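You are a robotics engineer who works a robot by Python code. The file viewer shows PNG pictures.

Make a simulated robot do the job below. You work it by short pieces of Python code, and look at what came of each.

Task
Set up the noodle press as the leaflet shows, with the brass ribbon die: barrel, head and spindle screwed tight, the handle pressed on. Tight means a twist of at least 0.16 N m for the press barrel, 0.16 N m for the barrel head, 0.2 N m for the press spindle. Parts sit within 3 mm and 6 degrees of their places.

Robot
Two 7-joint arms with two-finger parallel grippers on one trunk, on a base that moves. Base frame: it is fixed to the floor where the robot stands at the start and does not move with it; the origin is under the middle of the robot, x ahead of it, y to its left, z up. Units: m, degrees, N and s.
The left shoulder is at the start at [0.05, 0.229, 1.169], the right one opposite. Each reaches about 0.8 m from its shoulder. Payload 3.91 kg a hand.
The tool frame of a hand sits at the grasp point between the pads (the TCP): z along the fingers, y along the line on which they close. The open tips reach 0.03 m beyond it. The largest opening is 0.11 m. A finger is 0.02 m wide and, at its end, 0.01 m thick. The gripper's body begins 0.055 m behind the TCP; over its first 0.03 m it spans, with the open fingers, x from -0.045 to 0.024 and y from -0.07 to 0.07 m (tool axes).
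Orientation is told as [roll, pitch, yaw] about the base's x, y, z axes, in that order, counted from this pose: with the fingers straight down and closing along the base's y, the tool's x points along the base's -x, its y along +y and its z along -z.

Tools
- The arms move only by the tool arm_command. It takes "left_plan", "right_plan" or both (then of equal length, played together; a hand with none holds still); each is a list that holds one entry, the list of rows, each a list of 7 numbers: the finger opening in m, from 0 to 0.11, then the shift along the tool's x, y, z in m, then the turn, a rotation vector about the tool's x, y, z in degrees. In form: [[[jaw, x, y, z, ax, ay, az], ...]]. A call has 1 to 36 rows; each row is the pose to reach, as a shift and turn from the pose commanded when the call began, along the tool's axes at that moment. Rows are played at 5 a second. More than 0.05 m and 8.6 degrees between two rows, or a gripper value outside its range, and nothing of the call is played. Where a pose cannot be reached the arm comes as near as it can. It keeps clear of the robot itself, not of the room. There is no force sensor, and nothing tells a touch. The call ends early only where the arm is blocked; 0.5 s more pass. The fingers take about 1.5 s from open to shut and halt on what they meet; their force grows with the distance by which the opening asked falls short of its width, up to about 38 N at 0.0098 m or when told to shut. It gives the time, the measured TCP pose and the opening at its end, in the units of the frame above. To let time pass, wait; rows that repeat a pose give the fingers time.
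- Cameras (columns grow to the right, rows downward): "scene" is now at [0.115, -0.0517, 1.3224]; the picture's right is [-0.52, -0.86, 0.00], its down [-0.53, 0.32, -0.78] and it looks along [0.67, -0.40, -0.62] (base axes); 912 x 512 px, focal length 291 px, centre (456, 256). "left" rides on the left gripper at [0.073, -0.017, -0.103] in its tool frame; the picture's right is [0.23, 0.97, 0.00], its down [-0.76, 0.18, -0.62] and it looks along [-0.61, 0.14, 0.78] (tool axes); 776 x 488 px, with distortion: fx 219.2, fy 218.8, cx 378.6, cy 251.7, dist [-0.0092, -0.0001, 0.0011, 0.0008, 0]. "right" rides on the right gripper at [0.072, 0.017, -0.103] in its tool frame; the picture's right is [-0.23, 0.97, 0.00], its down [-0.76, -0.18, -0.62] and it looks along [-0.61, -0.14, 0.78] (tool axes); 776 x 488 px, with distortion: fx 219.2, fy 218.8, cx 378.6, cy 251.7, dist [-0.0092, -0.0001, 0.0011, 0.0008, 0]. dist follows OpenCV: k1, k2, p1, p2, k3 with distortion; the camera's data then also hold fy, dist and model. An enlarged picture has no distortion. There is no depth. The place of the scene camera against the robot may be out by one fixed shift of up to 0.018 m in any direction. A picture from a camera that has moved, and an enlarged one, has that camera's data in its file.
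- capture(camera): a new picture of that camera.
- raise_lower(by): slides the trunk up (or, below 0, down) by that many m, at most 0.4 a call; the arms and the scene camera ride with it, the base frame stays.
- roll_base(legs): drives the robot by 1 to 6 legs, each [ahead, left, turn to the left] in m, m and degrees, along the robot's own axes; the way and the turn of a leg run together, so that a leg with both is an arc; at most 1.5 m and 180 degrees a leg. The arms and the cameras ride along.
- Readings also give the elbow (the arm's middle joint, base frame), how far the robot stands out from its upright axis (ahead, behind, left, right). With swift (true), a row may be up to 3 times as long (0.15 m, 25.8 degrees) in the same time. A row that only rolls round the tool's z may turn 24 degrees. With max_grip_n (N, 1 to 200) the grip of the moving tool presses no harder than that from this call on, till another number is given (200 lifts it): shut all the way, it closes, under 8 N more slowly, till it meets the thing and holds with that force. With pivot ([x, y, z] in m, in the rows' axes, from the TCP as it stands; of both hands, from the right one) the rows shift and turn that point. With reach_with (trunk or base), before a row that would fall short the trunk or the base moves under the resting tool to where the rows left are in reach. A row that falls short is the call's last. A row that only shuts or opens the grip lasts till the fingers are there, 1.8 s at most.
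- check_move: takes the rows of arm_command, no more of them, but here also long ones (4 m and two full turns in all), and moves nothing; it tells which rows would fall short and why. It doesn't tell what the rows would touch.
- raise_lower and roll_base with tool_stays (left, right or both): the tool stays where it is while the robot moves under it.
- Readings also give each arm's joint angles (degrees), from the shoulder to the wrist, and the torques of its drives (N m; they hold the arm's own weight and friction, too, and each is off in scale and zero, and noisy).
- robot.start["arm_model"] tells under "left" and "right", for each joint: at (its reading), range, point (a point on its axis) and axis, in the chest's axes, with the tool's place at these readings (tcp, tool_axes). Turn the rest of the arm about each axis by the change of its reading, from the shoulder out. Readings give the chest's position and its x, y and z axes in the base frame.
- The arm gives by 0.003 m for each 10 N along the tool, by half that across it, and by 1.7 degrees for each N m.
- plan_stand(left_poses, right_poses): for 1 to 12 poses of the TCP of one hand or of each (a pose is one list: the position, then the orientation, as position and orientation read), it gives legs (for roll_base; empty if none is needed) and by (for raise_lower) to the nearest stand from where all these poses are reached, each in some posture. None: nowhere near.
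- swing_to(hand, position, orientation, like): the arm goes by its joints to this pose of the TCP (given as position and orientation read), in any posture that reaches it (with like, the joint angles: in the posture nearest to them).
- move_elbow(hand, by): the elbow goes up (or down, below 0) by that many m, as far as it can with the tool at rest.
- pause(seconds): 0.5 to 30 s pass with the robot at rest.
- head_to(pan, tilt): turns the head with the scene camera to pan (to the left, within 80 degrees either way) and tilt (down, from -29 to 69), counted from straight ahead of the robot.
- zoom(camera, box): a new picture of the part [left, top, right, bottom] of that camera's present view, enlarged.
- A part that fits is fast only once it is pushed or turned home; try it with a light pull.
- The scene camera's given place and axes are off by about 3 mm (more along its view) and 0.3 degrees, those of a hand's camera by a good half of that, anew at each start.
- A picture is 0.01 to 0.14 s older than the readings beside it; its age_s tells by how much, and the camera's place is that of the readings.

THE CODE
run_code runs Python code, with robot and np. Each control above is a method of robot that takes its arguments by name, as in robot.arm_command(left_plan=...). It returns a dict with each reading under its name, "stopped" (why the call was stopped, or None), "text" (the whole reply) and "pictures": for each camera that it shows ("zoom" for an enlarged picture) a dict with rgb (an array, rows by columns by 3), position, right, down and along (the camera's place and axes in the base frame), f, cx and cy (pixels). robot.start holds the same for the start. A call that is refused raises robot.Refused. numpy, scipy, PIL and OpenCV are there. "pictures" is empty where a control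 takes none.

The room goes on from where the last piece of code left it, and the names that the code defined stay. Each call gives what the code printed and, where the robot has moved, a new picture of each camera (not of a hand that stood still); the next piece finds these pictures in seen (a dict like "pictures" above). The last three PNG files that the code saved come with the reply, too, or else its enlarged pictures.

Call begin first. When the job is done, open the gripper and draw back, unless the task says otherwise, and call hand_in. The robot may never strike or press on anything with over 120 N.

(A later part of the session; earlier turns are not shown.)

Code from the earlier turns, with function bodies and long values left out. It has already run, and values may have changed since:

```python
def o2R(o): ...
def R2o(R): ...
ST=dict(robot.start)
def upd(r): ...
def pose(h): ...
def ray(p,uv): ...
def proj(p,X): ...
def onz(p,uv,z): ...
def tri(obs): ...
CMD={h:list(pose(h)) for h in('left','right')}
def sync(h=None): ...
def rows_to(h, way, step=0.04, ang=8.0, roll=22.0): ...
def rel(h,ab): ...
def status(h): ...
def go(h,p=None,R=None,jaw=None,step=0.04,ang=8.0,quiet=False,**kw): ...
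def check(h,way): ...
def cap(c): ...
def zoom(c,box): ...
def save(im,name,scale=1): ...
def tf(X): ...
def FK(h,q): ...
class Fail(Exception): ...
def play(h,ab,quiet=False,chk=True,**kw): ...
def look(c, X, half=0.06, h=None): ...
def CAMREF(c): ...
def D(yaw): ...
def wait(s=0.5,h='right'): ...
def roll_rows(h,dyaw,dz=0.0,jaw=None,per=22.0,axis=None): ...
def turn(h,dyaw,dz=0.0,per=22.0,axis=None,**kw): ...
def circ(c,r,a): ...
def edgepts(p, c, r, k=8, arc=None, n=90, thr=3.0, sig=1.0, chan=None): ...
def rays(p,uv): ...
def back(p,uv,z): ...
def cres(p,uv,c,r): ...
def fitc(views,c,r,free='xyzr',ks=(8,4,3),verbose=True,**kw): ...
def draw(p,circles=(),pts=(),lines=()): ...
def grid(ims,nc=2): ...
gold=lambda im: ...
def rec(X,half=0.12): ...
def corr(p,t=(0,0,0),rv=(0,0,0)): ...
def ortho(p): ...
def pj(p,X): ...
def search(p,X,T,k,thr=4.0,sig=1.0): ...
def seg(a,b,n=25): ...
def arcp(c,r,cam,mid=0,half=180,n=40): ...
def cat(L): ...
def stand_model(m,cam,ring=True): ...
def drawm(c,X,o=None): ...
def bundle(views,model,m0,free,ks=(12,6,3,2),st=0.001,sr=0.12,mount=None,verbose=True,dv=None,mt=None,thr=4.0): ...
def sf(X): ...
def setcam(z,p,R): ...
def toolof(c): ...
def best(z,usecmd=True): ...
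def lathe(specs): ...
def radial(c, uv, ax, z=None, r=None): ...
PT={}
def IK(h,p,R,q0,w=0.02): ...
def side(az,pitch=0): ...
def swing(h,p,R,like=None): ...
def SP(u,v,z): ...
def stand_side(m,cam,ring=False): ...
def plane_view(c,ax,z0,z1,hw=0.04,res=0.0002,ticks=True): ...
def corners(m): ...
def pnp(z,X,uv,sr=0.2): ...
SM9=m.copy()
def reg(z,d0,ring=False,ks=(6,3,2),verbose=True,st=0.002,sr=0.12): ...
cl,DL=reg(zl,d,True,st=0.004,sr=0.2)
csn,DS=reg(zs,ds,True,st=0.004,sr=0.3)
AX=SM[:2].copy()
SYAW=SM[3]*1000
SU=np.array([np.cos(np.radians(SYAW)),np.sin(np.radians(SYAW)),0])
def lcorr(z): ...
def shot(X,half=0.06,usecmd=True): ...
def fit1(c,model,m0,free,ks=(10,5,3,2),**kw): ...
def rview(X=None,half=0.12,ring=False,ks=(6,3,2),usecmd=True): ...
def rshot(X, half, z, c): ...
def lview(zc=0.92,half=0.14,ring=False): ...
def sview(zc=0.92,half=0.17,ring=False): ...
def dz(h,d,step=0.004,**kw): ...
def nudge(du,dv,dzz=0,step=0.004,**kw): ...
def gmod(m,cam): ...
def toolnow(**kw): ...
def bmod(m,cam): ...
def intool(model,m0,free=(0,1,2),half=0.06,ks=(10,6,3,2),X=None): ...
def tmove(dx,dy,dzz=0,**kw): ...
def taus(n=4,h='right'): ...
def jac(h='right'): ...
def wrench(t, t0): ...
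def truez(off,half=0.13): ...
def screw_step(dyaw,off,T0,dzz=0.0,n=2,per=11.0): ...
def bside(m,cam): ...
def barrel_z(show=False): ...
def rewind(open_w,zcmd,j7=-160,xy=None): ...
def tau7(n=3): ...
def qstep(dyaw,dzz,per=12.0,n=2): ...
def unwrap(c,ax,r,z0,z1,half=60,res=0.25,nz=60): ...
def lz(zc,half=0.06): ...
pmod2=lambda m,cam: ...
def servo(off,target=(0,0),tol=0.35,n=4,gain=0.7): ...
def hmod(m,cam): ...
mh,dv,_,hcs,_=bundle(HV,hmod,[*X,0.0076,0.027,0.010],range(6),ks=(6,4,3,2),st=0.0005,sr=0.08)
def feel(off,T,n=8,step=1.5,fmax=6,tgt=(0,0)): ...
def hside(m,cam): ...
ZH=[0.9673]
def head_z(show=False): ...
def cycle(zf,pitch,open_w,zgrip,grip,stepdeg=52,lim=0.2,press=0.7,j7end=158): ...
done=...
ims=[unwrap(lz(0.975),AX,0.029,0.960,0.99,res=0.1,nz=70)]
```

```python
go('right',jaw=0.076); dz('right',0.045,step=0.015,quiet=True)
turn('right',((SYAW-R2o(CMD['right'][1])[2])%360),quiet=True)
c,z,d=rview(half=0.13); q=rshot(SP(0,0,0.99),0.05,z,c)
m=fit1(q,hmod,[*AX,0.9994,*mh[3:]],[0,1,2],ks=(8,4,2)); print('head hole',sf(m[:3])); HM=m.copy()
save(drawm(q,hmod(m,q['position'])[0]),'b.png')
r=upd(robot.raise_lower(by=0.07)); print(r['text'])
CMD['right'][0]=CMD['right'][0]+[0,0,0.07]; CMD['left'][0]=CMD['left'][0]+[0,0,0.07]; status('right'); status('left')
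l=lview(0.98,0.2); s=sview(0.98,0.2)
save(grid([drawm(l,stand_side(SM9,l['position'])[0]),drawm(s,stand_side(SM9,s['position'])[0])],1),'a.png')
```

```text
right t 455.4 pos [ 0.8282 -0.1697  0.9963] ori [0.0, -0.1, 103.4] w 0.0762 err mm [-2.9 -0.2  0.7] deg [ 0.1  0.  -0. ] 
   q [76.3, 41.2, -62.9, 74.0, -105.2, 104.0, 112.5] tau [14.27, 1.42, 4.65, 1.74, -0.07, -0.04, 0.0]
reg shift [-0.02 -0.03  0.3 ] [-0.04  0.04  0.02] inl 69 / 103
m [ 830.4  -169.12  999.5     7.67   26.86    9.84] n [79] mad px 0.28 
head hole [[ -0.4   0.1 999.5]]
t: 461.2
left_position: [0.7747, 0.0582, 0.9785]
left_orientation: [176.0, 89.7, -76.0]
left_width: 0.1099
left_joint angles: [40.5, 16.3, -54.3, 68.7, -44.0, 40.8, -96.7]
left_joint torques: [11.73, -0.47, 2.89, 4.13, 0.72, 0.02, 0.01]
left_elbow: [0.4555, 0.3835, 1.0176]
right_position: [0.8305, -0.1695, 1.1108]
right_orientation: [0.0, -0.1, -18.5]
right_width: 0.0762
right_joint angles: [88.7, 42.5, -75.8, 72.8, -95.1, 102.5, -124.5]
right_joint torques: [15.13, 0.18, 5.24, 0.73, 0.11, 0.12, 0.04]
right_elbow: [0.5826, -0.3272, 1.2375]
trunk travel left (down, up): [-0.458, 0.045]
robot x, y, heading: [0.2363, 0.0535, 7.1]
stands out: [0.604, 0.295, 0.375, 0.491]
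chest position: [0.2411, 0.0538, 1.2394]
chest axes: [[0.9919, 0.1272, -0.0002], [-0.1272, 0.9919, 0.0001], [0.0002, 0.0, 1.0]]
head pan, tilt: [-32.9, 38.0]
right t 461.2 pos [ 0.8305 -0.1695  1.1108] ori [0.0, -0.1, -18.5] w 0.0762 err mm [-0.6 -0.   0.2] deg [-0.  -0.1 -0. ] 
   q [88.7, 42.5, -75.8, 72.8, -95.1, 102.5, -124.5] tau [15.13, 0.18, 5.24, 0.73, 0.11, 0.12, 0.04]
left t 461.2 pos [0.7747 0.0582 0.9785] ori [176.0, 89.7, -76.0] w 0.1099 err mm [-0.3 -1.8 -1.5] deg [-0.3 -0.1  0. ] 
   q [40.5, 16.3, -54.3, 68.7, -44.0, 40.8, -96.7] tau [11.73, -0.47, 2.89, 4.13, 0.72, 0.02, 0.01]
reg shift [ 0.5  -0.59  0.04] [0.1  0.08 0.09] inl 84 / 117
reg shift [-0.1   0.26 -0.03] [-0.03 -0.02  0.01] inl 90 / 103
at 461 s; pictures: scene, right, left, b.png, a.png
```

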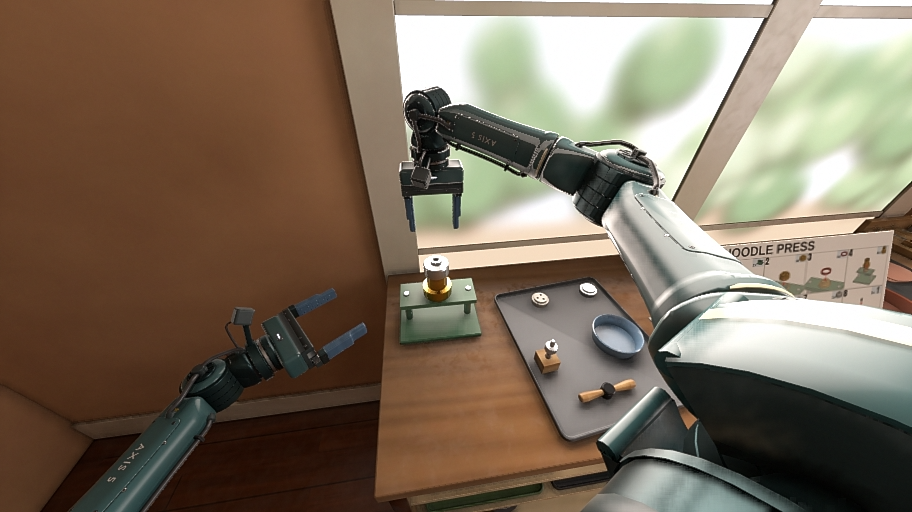

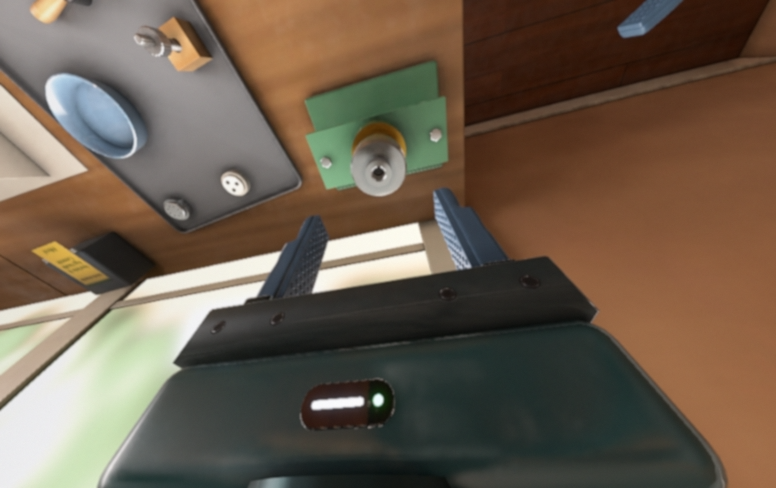

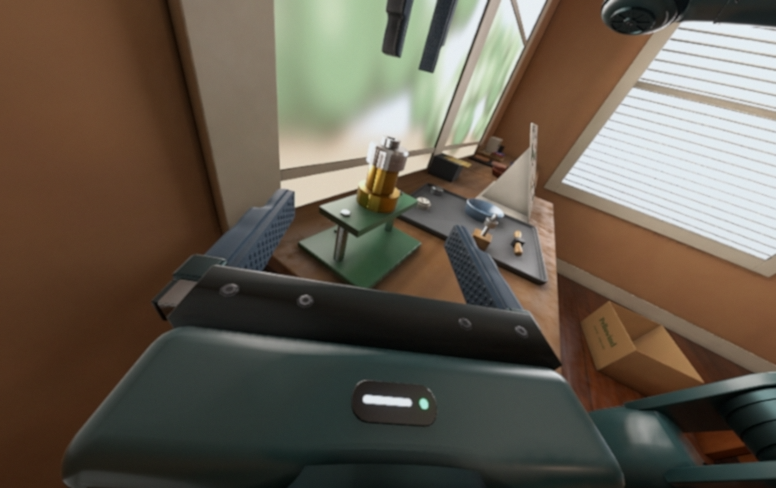

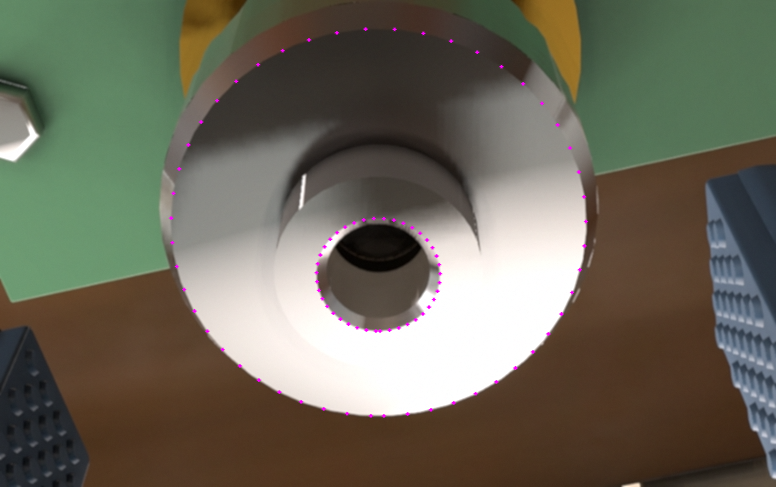

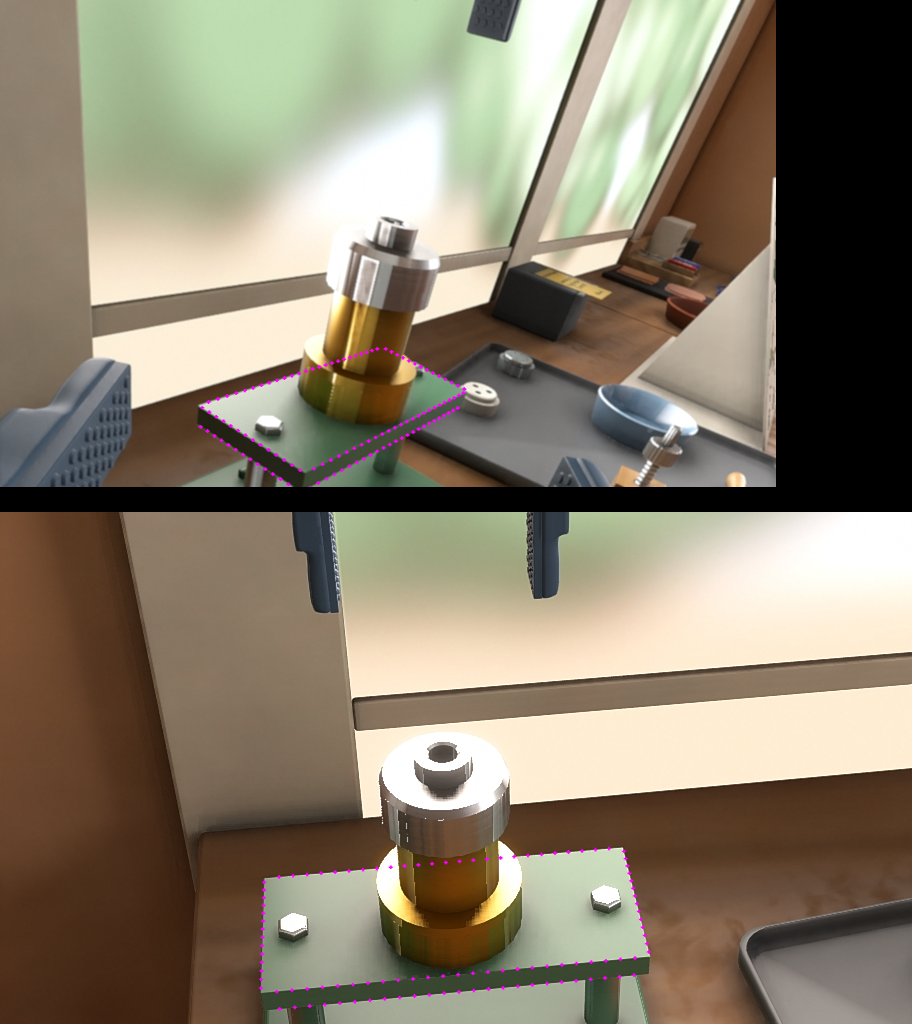

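```python
def lz(zc,half=0.07):
    l=reg(look('left',[*AX,0.90],0.14),DL,False,verbose=False)[0]
    q=ortho(look('left',[*AX,zc],half))
    for k in('position','right','down','along'): q[k]=l[k]
    return q
def sz(zc,half=0.12):
    l=reg(look('scene',[*AX,0.90],0.17),DS,False,verbose=False)[0]
    q=ortho(look('scene',[*AX,zc],half))
    for k in('position','right','down','along'): q[k]=l[k]
    return q
Sp=PT['spintop'].copy(); Sp[2]=0.876
go('right',[0.70,-0.28,1.09],jaw=0.05,quiet=True)
go('right',[Sp[0],Sp[1],1.0],D(SYAW),quiet=True)
go('right',[Sp[0],Sp[1],0.945],step=0.02)
SV_=[shot(Sp-[0,0,.01],0.05)]
turn('right',-90,quiet=True);SV_.append(shot(Sp-[0,0,.01],0.05))
turn('right',-90,quiet=True);SV_.append(shot(Sp-[0,0,.01],0.05))
turn('right',180,quiet=True);SV_.append(shot(Sp-[0,0,.01],0.05))
save(grid([g['rgb'] for g in SV_]),'a.png')
l=lcorr(look('left',Sp-[0,0,.02],0.12)); s=corr(ortho(look('scene',Sp-[0,0,.02],0.1)),DS[:3],DS[3:])
save(grid([plane_view(l,Sp,0.80,0.92,0.04,res=0.00017),plane_view(s,Sp,0.80,0.92,0.04,res=0.00017)]),'b.png')
```

```text
right t 465.4 pos [ 0.599  -0.3333  0.9455] ori [0.0, -0.1, -18.5] w 0.0502 err mm [-1.2  0.3  0.5] deg [-0.  -0.1 -0. ] 
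   q [62.6, 94.3, -84.7, 119.6, -99.7, 70.0, -127.1] tau [5.12, 5.25, 5.0, 1.48, 0.0, 0.06, 0.04]
at 471 s; pictures: scene, right, left, a.png, b.png
```

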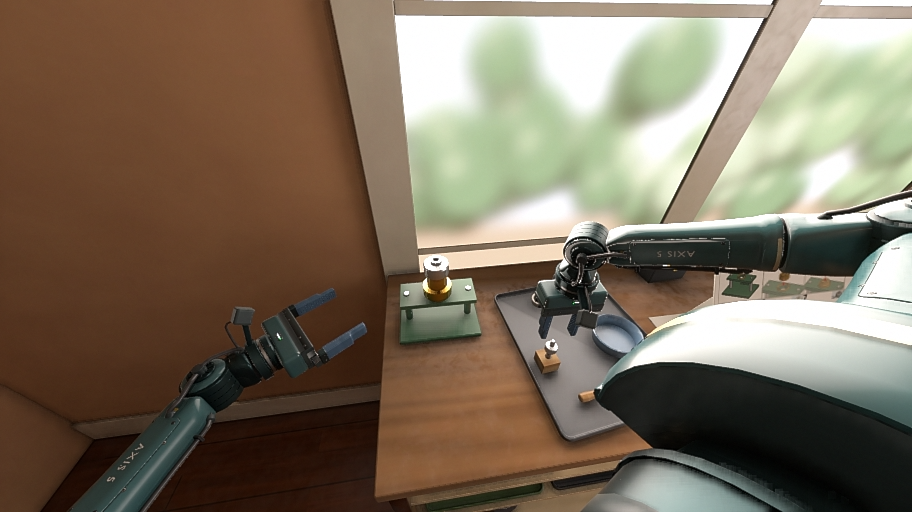

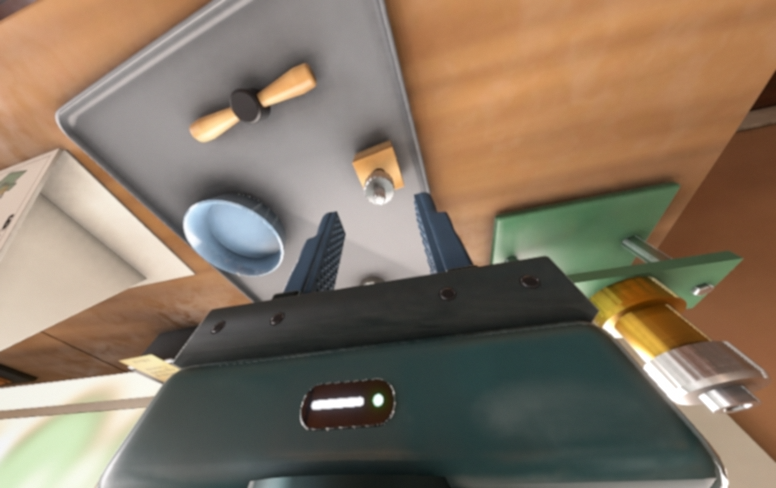

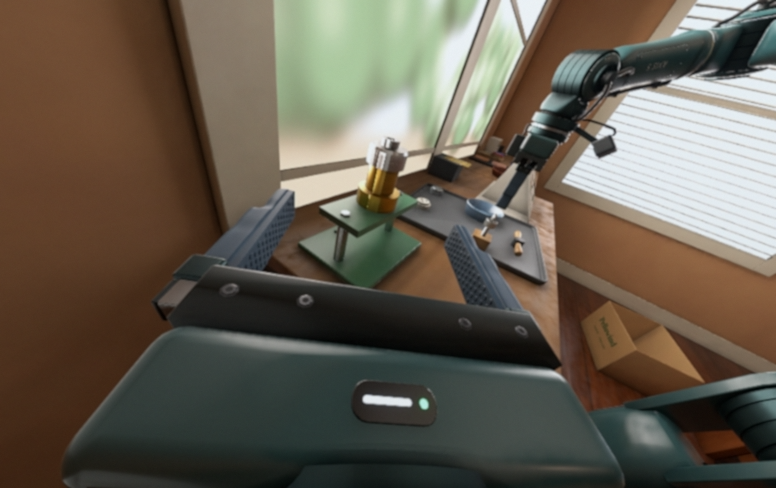

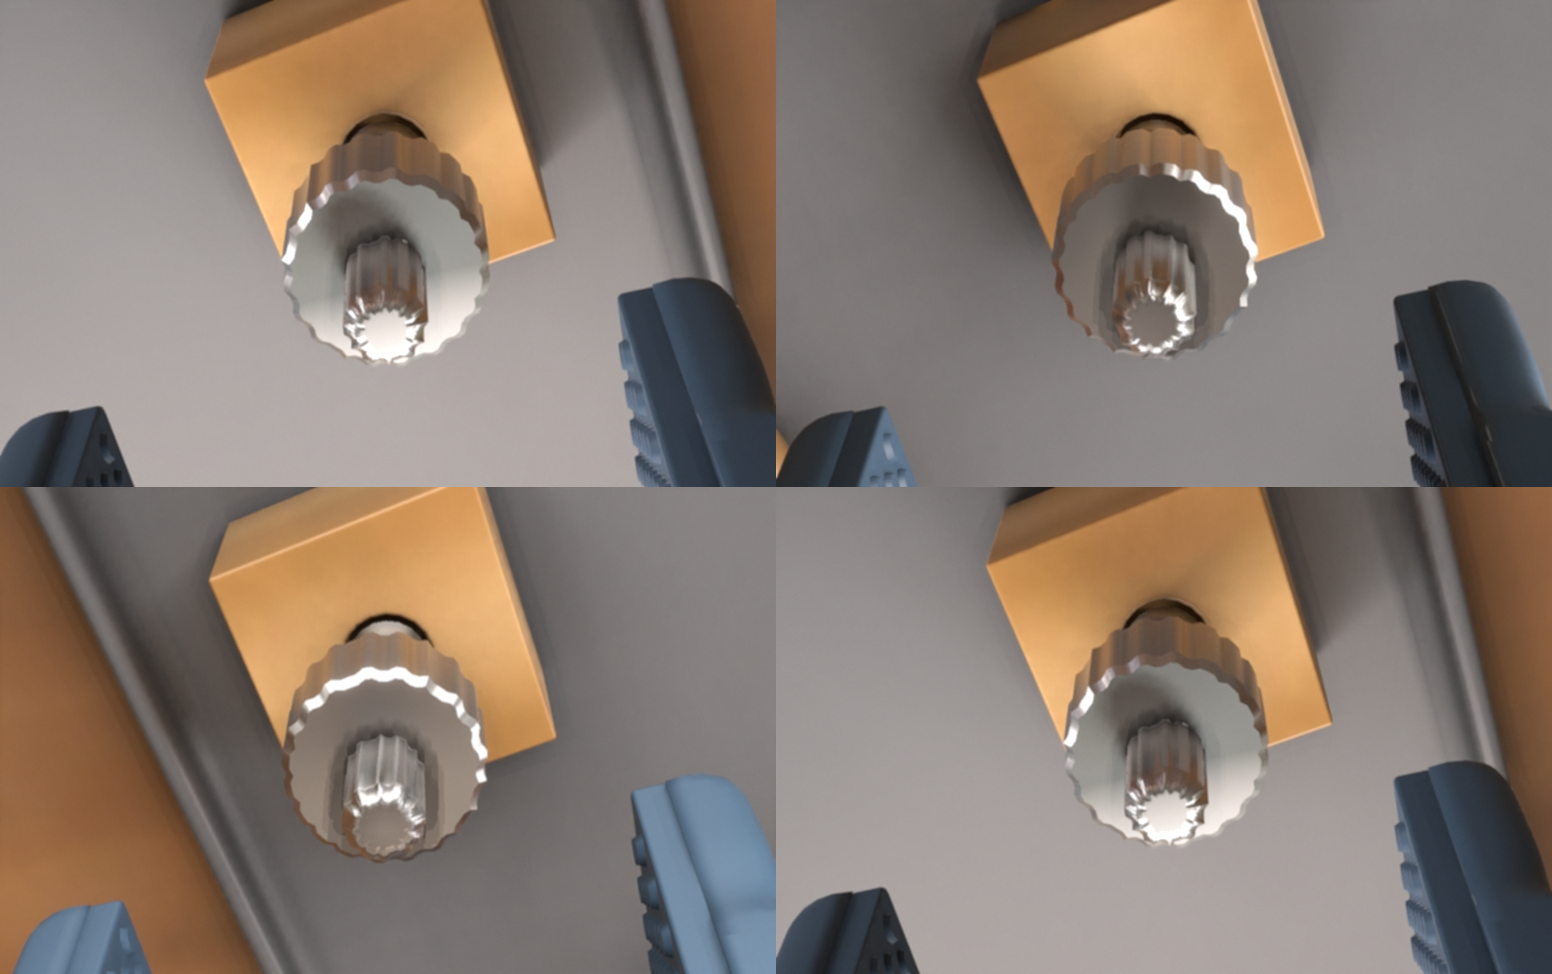

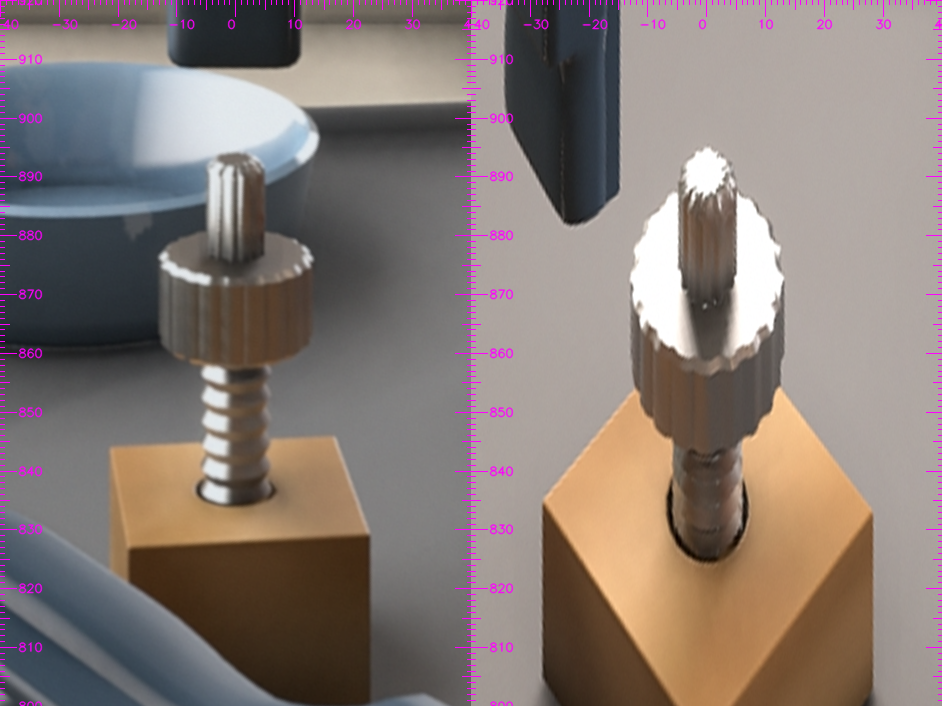

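```python
X,e=tri([(SV_[0],(386,334)),(SV_[1],(1155-776,326)),(SV_[2],(383,829-488)),(SV_[3],(1167-776,817-488))]);print(X,e)
X2,e=tri([(SV_[0],(387,270)),(SV_[1],(1155-776,263)),(SV_[2],(385,767-488)),(SV_[3],(1167-776,754-488))]);print(X2,e)
go('right',[X[0]+0.0005,X[1],0.890],jaw=0.044,step=0.015)
c=shot([X[0],X[1],0.875],0.04); tp,tR=toolof(c)
l=lcorr(look('left',Sp-[0,0,.02],0.12))
im=draw(c,[[tp[0],tp[1],0.8755,0.013],[tp[0],tp[1],0.8915,0.0035],[tp[0],tp[1],0.861,0.013]])
save(grid([im,plane_view(l,X,0.83,0.91,0.04,res=0.00017)]),'a.png'); print(tp)
```

```text
[ 0.6004 -0.3327  0.8931] [0.0002729549623223538, 0.0001982787490473205, 0.0005502691959309155, 0.00039626876654990826]
[ 0.6004 -0.3326  0.8751] [0.0003528022972694198, 0.0001648744193223993, 0.000692992564561021, 0.00039429992517767923]
right t 472.3 pos [ 0.5996 -0.3339  0.8905] ori [0.1, 0.2, -18.4] w 0.044 err mm [-1.3 -1.2  0.5] deg [0.2 0.2 0.1] 
   q [43.5, 89.6, -74.9, 114.7, -104.4, 61.9, -125.7] tau [4.8, 6.74, 4.64, 1.19, 0.02, 0.09, 0.02]
[ 0.6    -0.3334  0.8903]
at 472 s; pictures: scene, right, a.png
```

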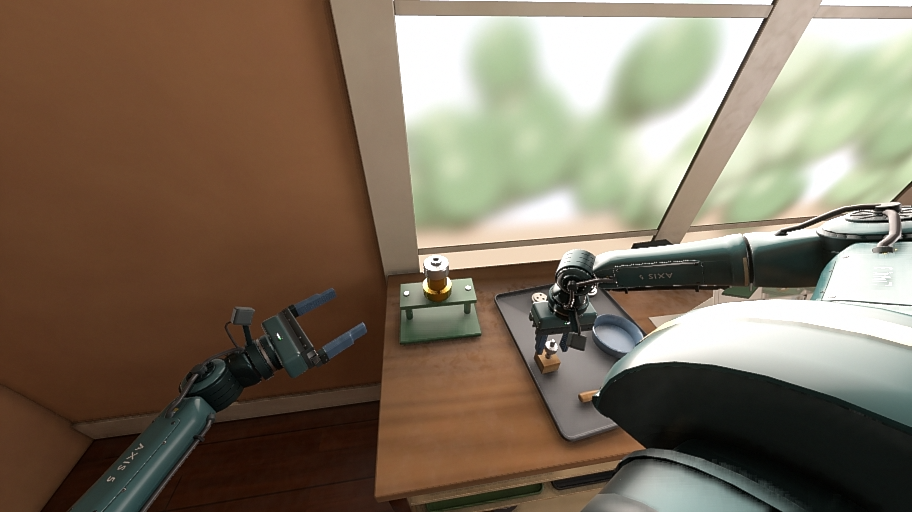

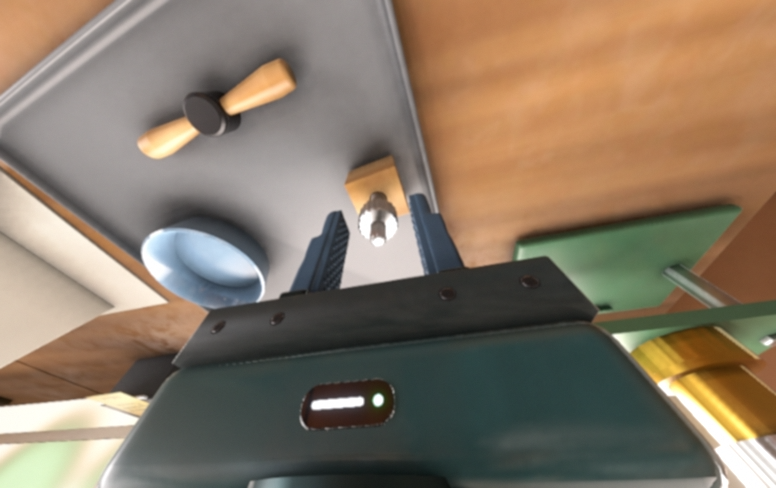

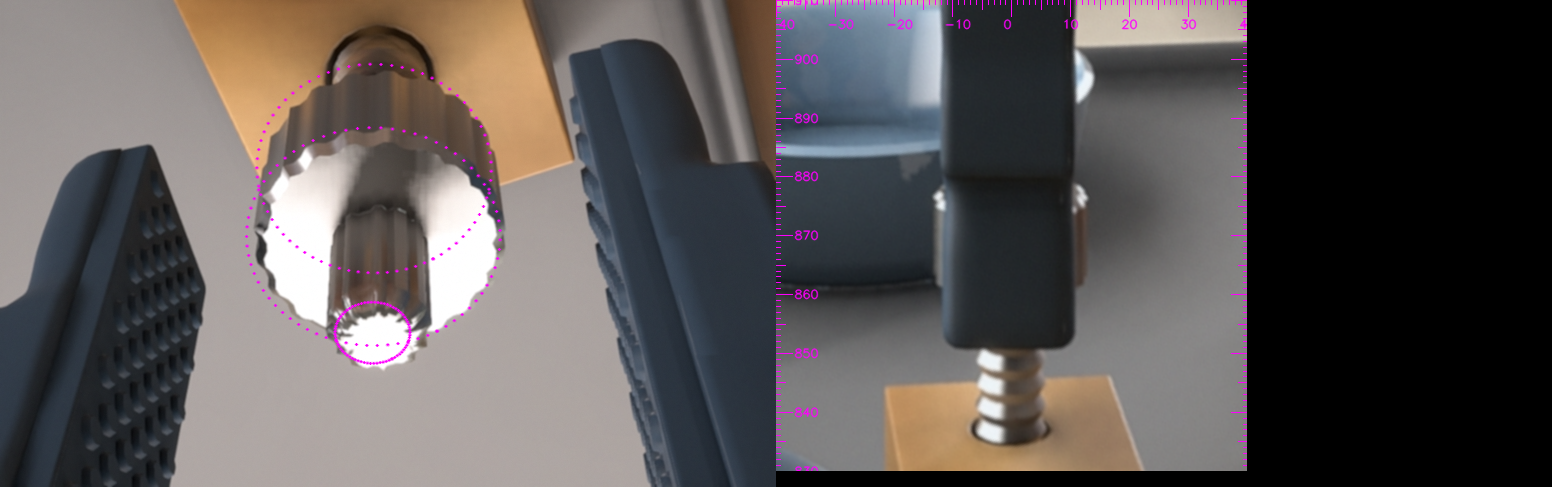

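```python
tmove(0,0.3,2.0,quiet=True)
go('right',jaw=0.0,max_grip_n=25); wait(0.5)
dz('right',0.012,step=0.003)
l1=lcorr(look('left',Sp-[0,0,.02],0.12))
dz('right',0.033,step=0.005)
l=lcorr(look('left',Sp,0.12)); s=corr(ortho(look('scene',Sp,0.1)),DS[:3],DS[3:])
save(grid([plane_view(l1,X,0.80,0.94,0.04,res=0.0002),plane_view(l,X,0.80,0.94,0.04,res=0.0002),plane_view(s,X,0.80,0.94,0.04,res=0.0002)],3),'a.png')
```

```text
right t 474.1 pos [ 0.5993 -0.3333  0.8888] ori [0.1, 0.2, -18.4] w 0.0248 err mm [-1.7 -0.9  0.8] deg [0.2 0.2 0.1] 
   q [43.4, 89.3, -75.0, 114.5, -104.6, 61.7, -125.6] tau [5.15, 7.23, 4.34, 1.49, 0.07, 0.04, 0.05]
right t 474.6 pos [ 0.5993 -0.3333  0.8888] ori [0.1, 0.2, -18.4] w 0.025 err mm [-1.7 -0.9  0.8] deg [0.2 0.2 0.1] 
   q [43.4, 89.3, -75.0, 114.5, -104.6, 61.7, -125.6] tau [5.16, 7.22, 4.37, 1.22, 0.02, 0.04, 0.08]
right t 475.7 pos [ 0.6002 -0.3332  0.9003] ori [0.1, 0.2, -18.4] w 0.025 err mm [-0.8 -0.8  0.3] deg [0.2 0.2 0.1] 
   q [44.1, 90.5, -74.0, 115.7, -103.4, 63.1, -126.0] tau [5.88, 7.77, 4.82, 1.38, 0.04, 0.1, 0.0]
right t 477.4 pos [ 0.5997 -0.3333  0.9328] ori [0.1, 0.2, -18.5] w 0.025 err mm [-1.3 -0.9 -0.2] deg [ 0.2  0.2 -0. ] 
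   q [46.2, 93.5, -71.0, 118.7, -100.1, 67.3, -126.6] tau [5.48, 7.15, 4.62, 1.24, 0.07, 0.05, -0.01]
at 477 s; pictures: scene, right, a.png
```

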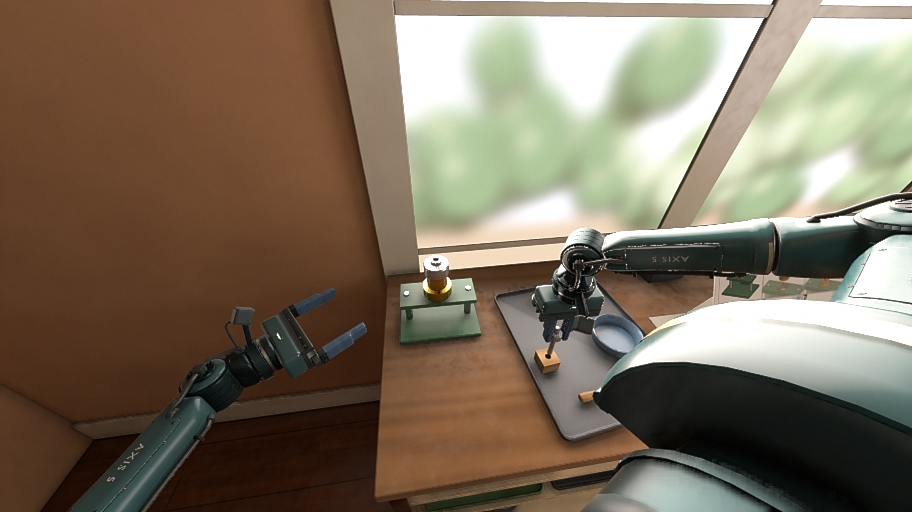

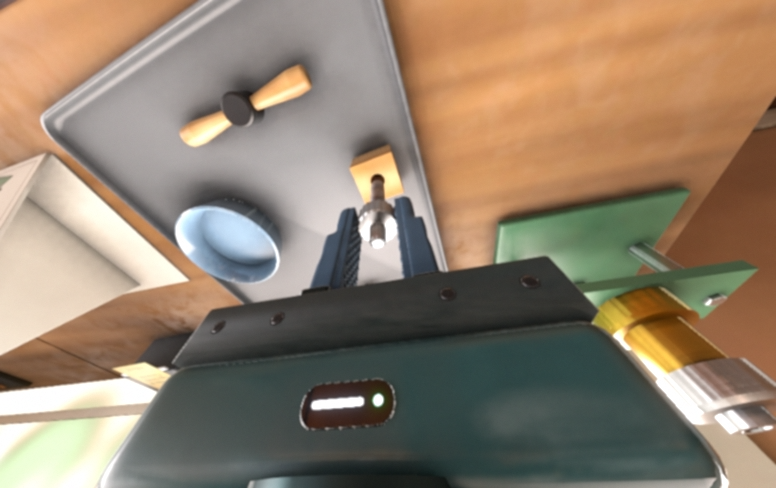

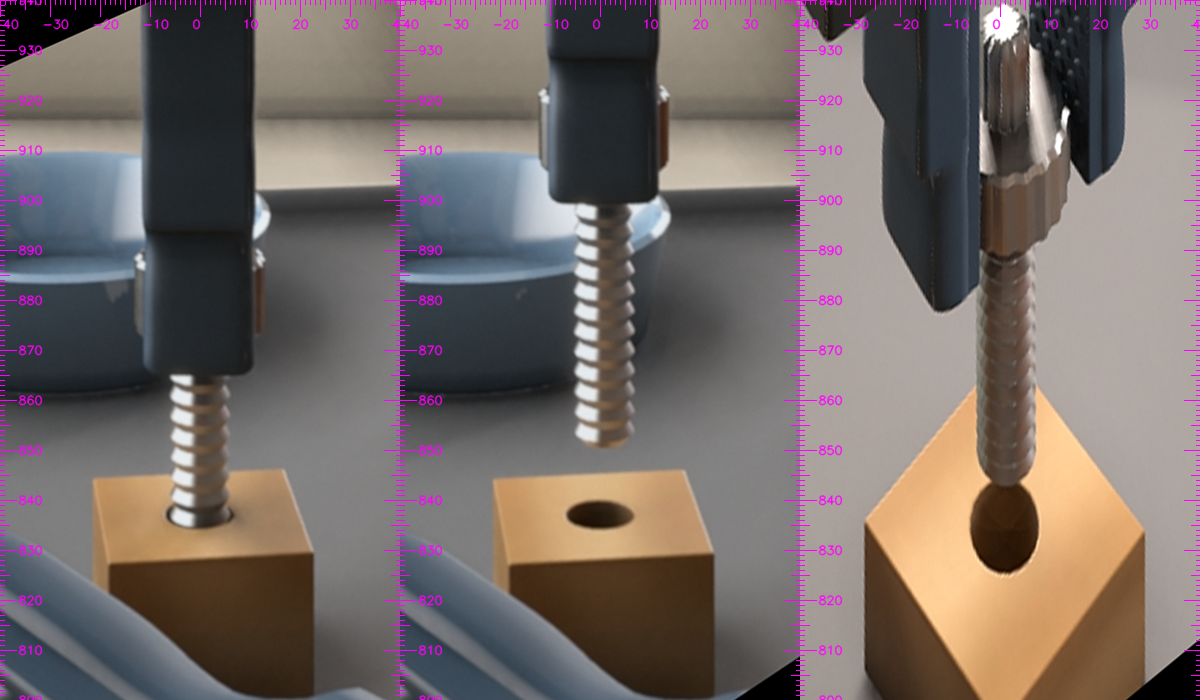

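```python
go('right',[X[0],X[1],1.02],step=0.03,quiet=True)
go('right',[0.70,-0.27,1.115],step=0.03,quiet=True)
go('right',[*AX,1.115],step=0.03,quiet=True)
go('right',[*AX,1.085],step=0.01)
OS=np.array([0,0.2,81.0])
print(truez(OS)[0])
def two(z0,z1,hw=0.03,res=0.00012,name='a.png'):
    l=lz((z0+z1)/2,max(0.07,(z1-z0)*0.9)); s=sz((z0+z1)/2,max(0.1,(z1-z0)*1.0))
    save(grid([plane_view(l,AX,z0,z1,hw,res),plane_view(s,AX,z0,z1,hw,res)]),name); return l,s
l,s=two(0.98,1.085,res=0.00014)
```

```text
right t 482.8 pos [ 0.8302 -0.1687  1.0852] ori [0.1, 0.2, -18.4] w 0.025 err mm [-0.5  0.7  0.2] deg [0.2 0.2 0.1] 
   q [82.9, 42.3, -70.7, 73.5, -99.2, 102.3, -125.0] tau [14.95, 0.43, 5.25, 1.17, 0.0, -0.02, 0.08]
[  -0.7   -0.3 1004.5]
at 483 s; pictures: scene, right, a.png
```

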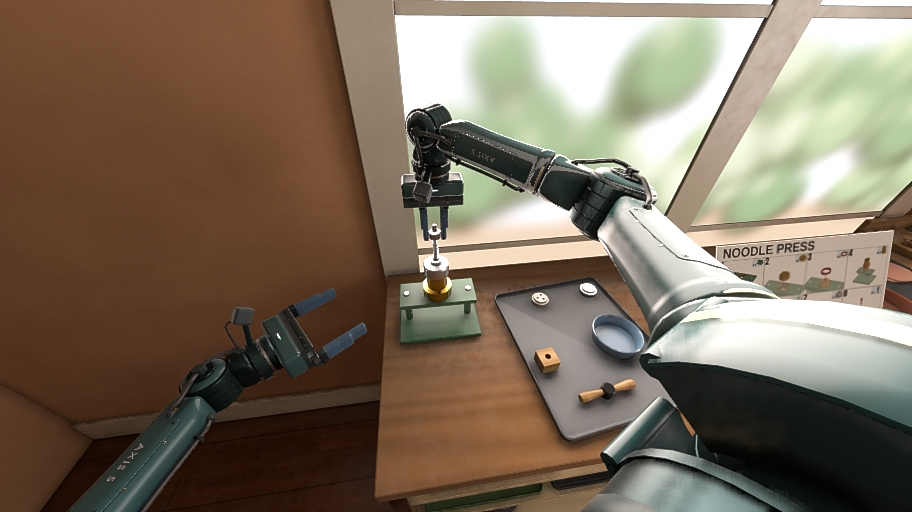

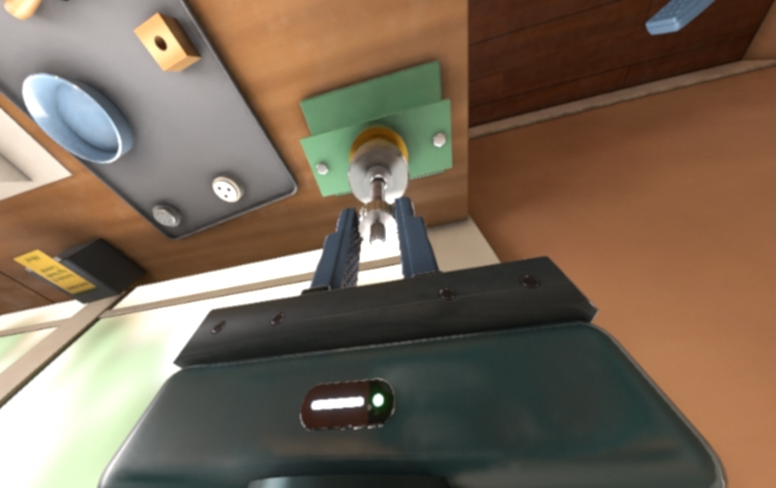

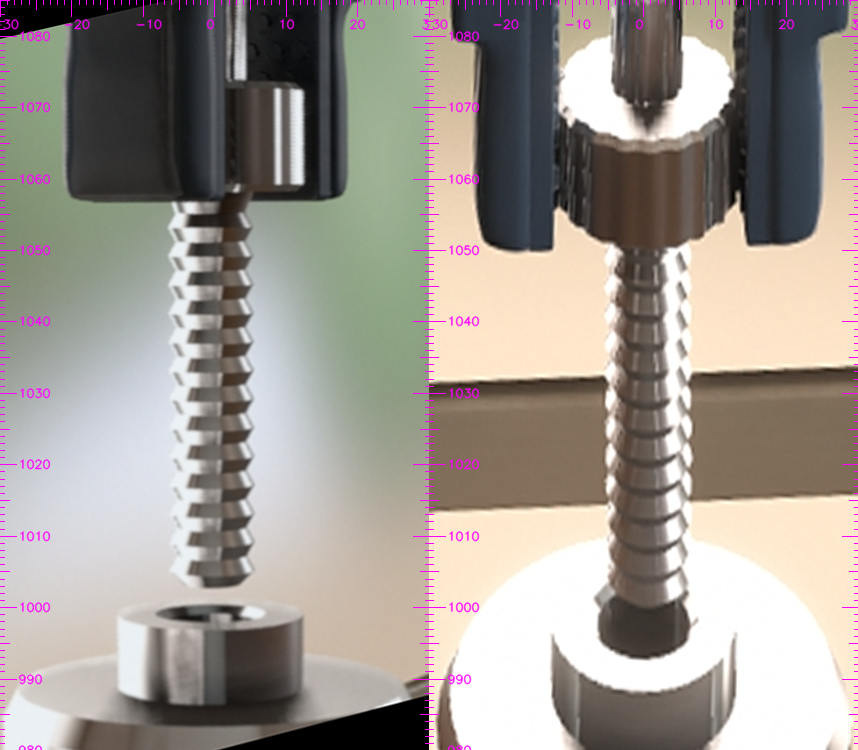

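```python
OS=np.array([-0.4,-0.1,82.0])
nudge(0,0.4,-2,quiet=True); X=servo(OS,(-0.3,0.1))
T2=taus(6);print(T2)
X=feel(OS,T2,n=12,fmax=4)
l,s=two(0.98,1.085,res=0.00014)
```

```text
part [  -0.3   -0.5 1001.4] true-cmd z 0.4 tilt [0.04 0.19]
  part [  -0.1    0.7 1001.9] true-cmd z 0.9 tilt [0.04 0.19]
  part [  -1.1   -0.4 1001.5] true-cmd z 0.5 tilt [0.04 0.15]
  part [  -0.     0.7 1002.1] true-cmd z 1.1 tilt [0.04 0.19]
  part [   0.    -0.4 1001.7] true-cmd z 0.7 tilt [0.06 0.13]
[15.2417  0.7633  5.365   1.4967  0.0333  0.0233  0.04  ]
cmd z 1081.5 true-cmd 0.5 part [  -0.4   -0.5 1000. ] F [ 0.46 -0.04  0.19 -0.02  0.07  0.01]
cmd z 1080.0 true-cmd 0.1 part [ -0.6  -0.1 998.1] F [ 0.99  0.43 -0.17 -0.09  0.18 -0.02]
cmd z 1078.5 true-cmd 1.6 part [ -0.5  -0.1 998.1] F [-0.42 -0.47  0.12  0.09 -0.08 -0.02]
cmd z 1077.0 true-cmd 3.1 part [ -0.4  -0.1 998.1] F [-0.71 -0.31 -3.58  0.11 -0.05 -0.02]
cmd z 1075.5 true-cmd 4.6 part [ -0.3  -0.1 998.1] F [-0.24  0.63 -5.39 -0.04  0.05 -0.01]
at 499 s; pictures: scene, right, left, a.png
```

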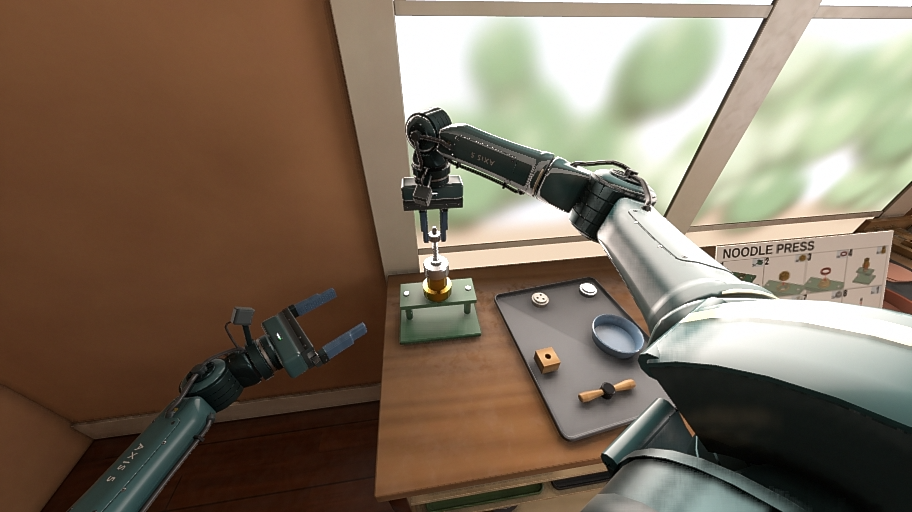

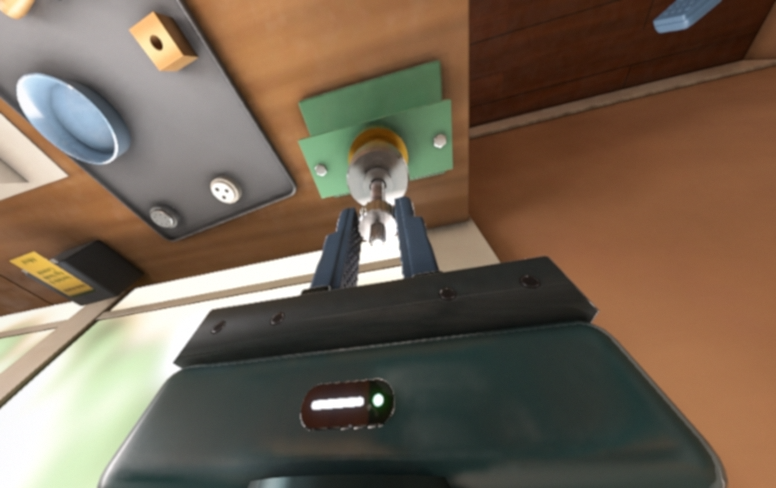

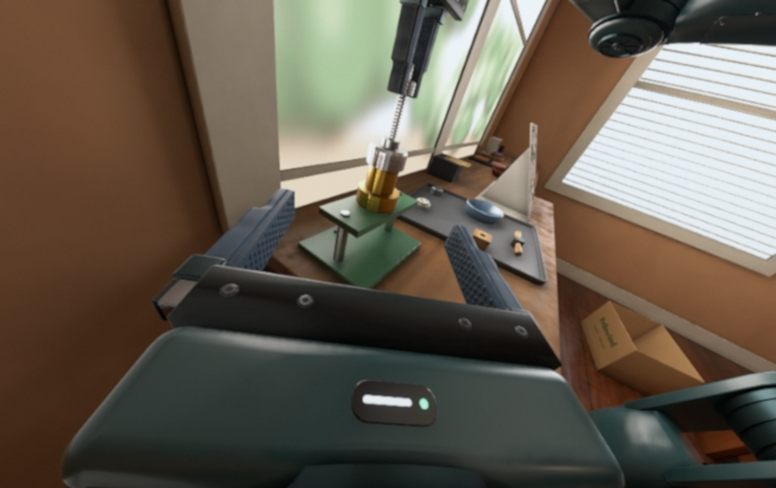

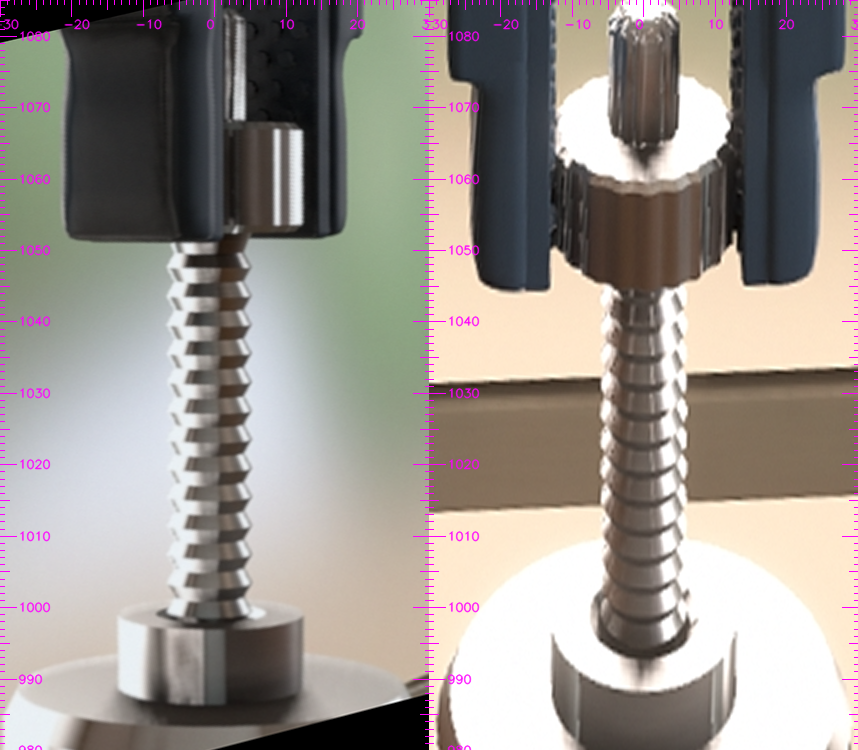

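```python
go('right',jaw=0.0,max_grip_n=20,quiet=True)
nudge(0,0,0.7,quiet=True)
zprev=998.1
for i in range(6):
    s,t7=qstep(-46,0.0); X,tp,tR=truez(OS); d=zprev-X[2]; zprev=X[2]
    lag=(tp[2]-CMD['right'][0][2])*1000
    print(s,'w',ST['right_width'],'| tip',X,'lag z %.1f'%lag)
    if t7>0.2: break
    if lag<3.2: nudge(0,0,-(3.6-lag),quiet=True)
l,s=two(0.98,1.085,res=0.00014)
```

```text
j7 -79 err [-1.8 -0.3  3.9] lag -0.1 tau7 0.02 0.02 tau [13.4  0.8  4.4  1.6  0.1  0. ] w 0.025 | tip [ -0.6   0.4 997.7] lag z 3.5
j7 -33 err [-1.  -0.5  4.4] lag -0.2 tau7 0.06 0.03 tau [13.1  0.9  4.1  1.5  0.2  0.2] w 0.025 | tip [ -0.5  -0.2 996.2] lag z 2.0
j7 13 err [-1.4  0.1  4.2] lag -0.2 tau7 0.05 0.02 tau [12.   0.9  3.6  1.6  0.3  0.1] w 0.0251 | tip [  0.2   0.6 996.7] lag z 4.2
j7 58 err [-1.5  0.1  3.7] lag 0.1 tau7 0.08 0.03 tau [12.2  0.9  3.6  1.8  0.2  0.1] w 0.0251 | tip [  0.4   0.5 996.1] lag z 3.5
j7 105 err [-1.1 -0.3  2.6] lag -0.2 tau7 0.02 0.03 tau [13.   1.2  4.1  1.6  0.   0.2] w 0.0251 | tip [  0.3   0.1 995.2] lag z 2.7
j7 150 err [-1.2 -0.2  3.1] lag -0.1 tau7 0.02 0.03 tau [13.   0.9  4.   2.   0.1  0.1] w 0.0251 | tip [  0.3  -0.2 994.8] lag z 3.2
at 514 s; pictures: scene, right, a.png
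```

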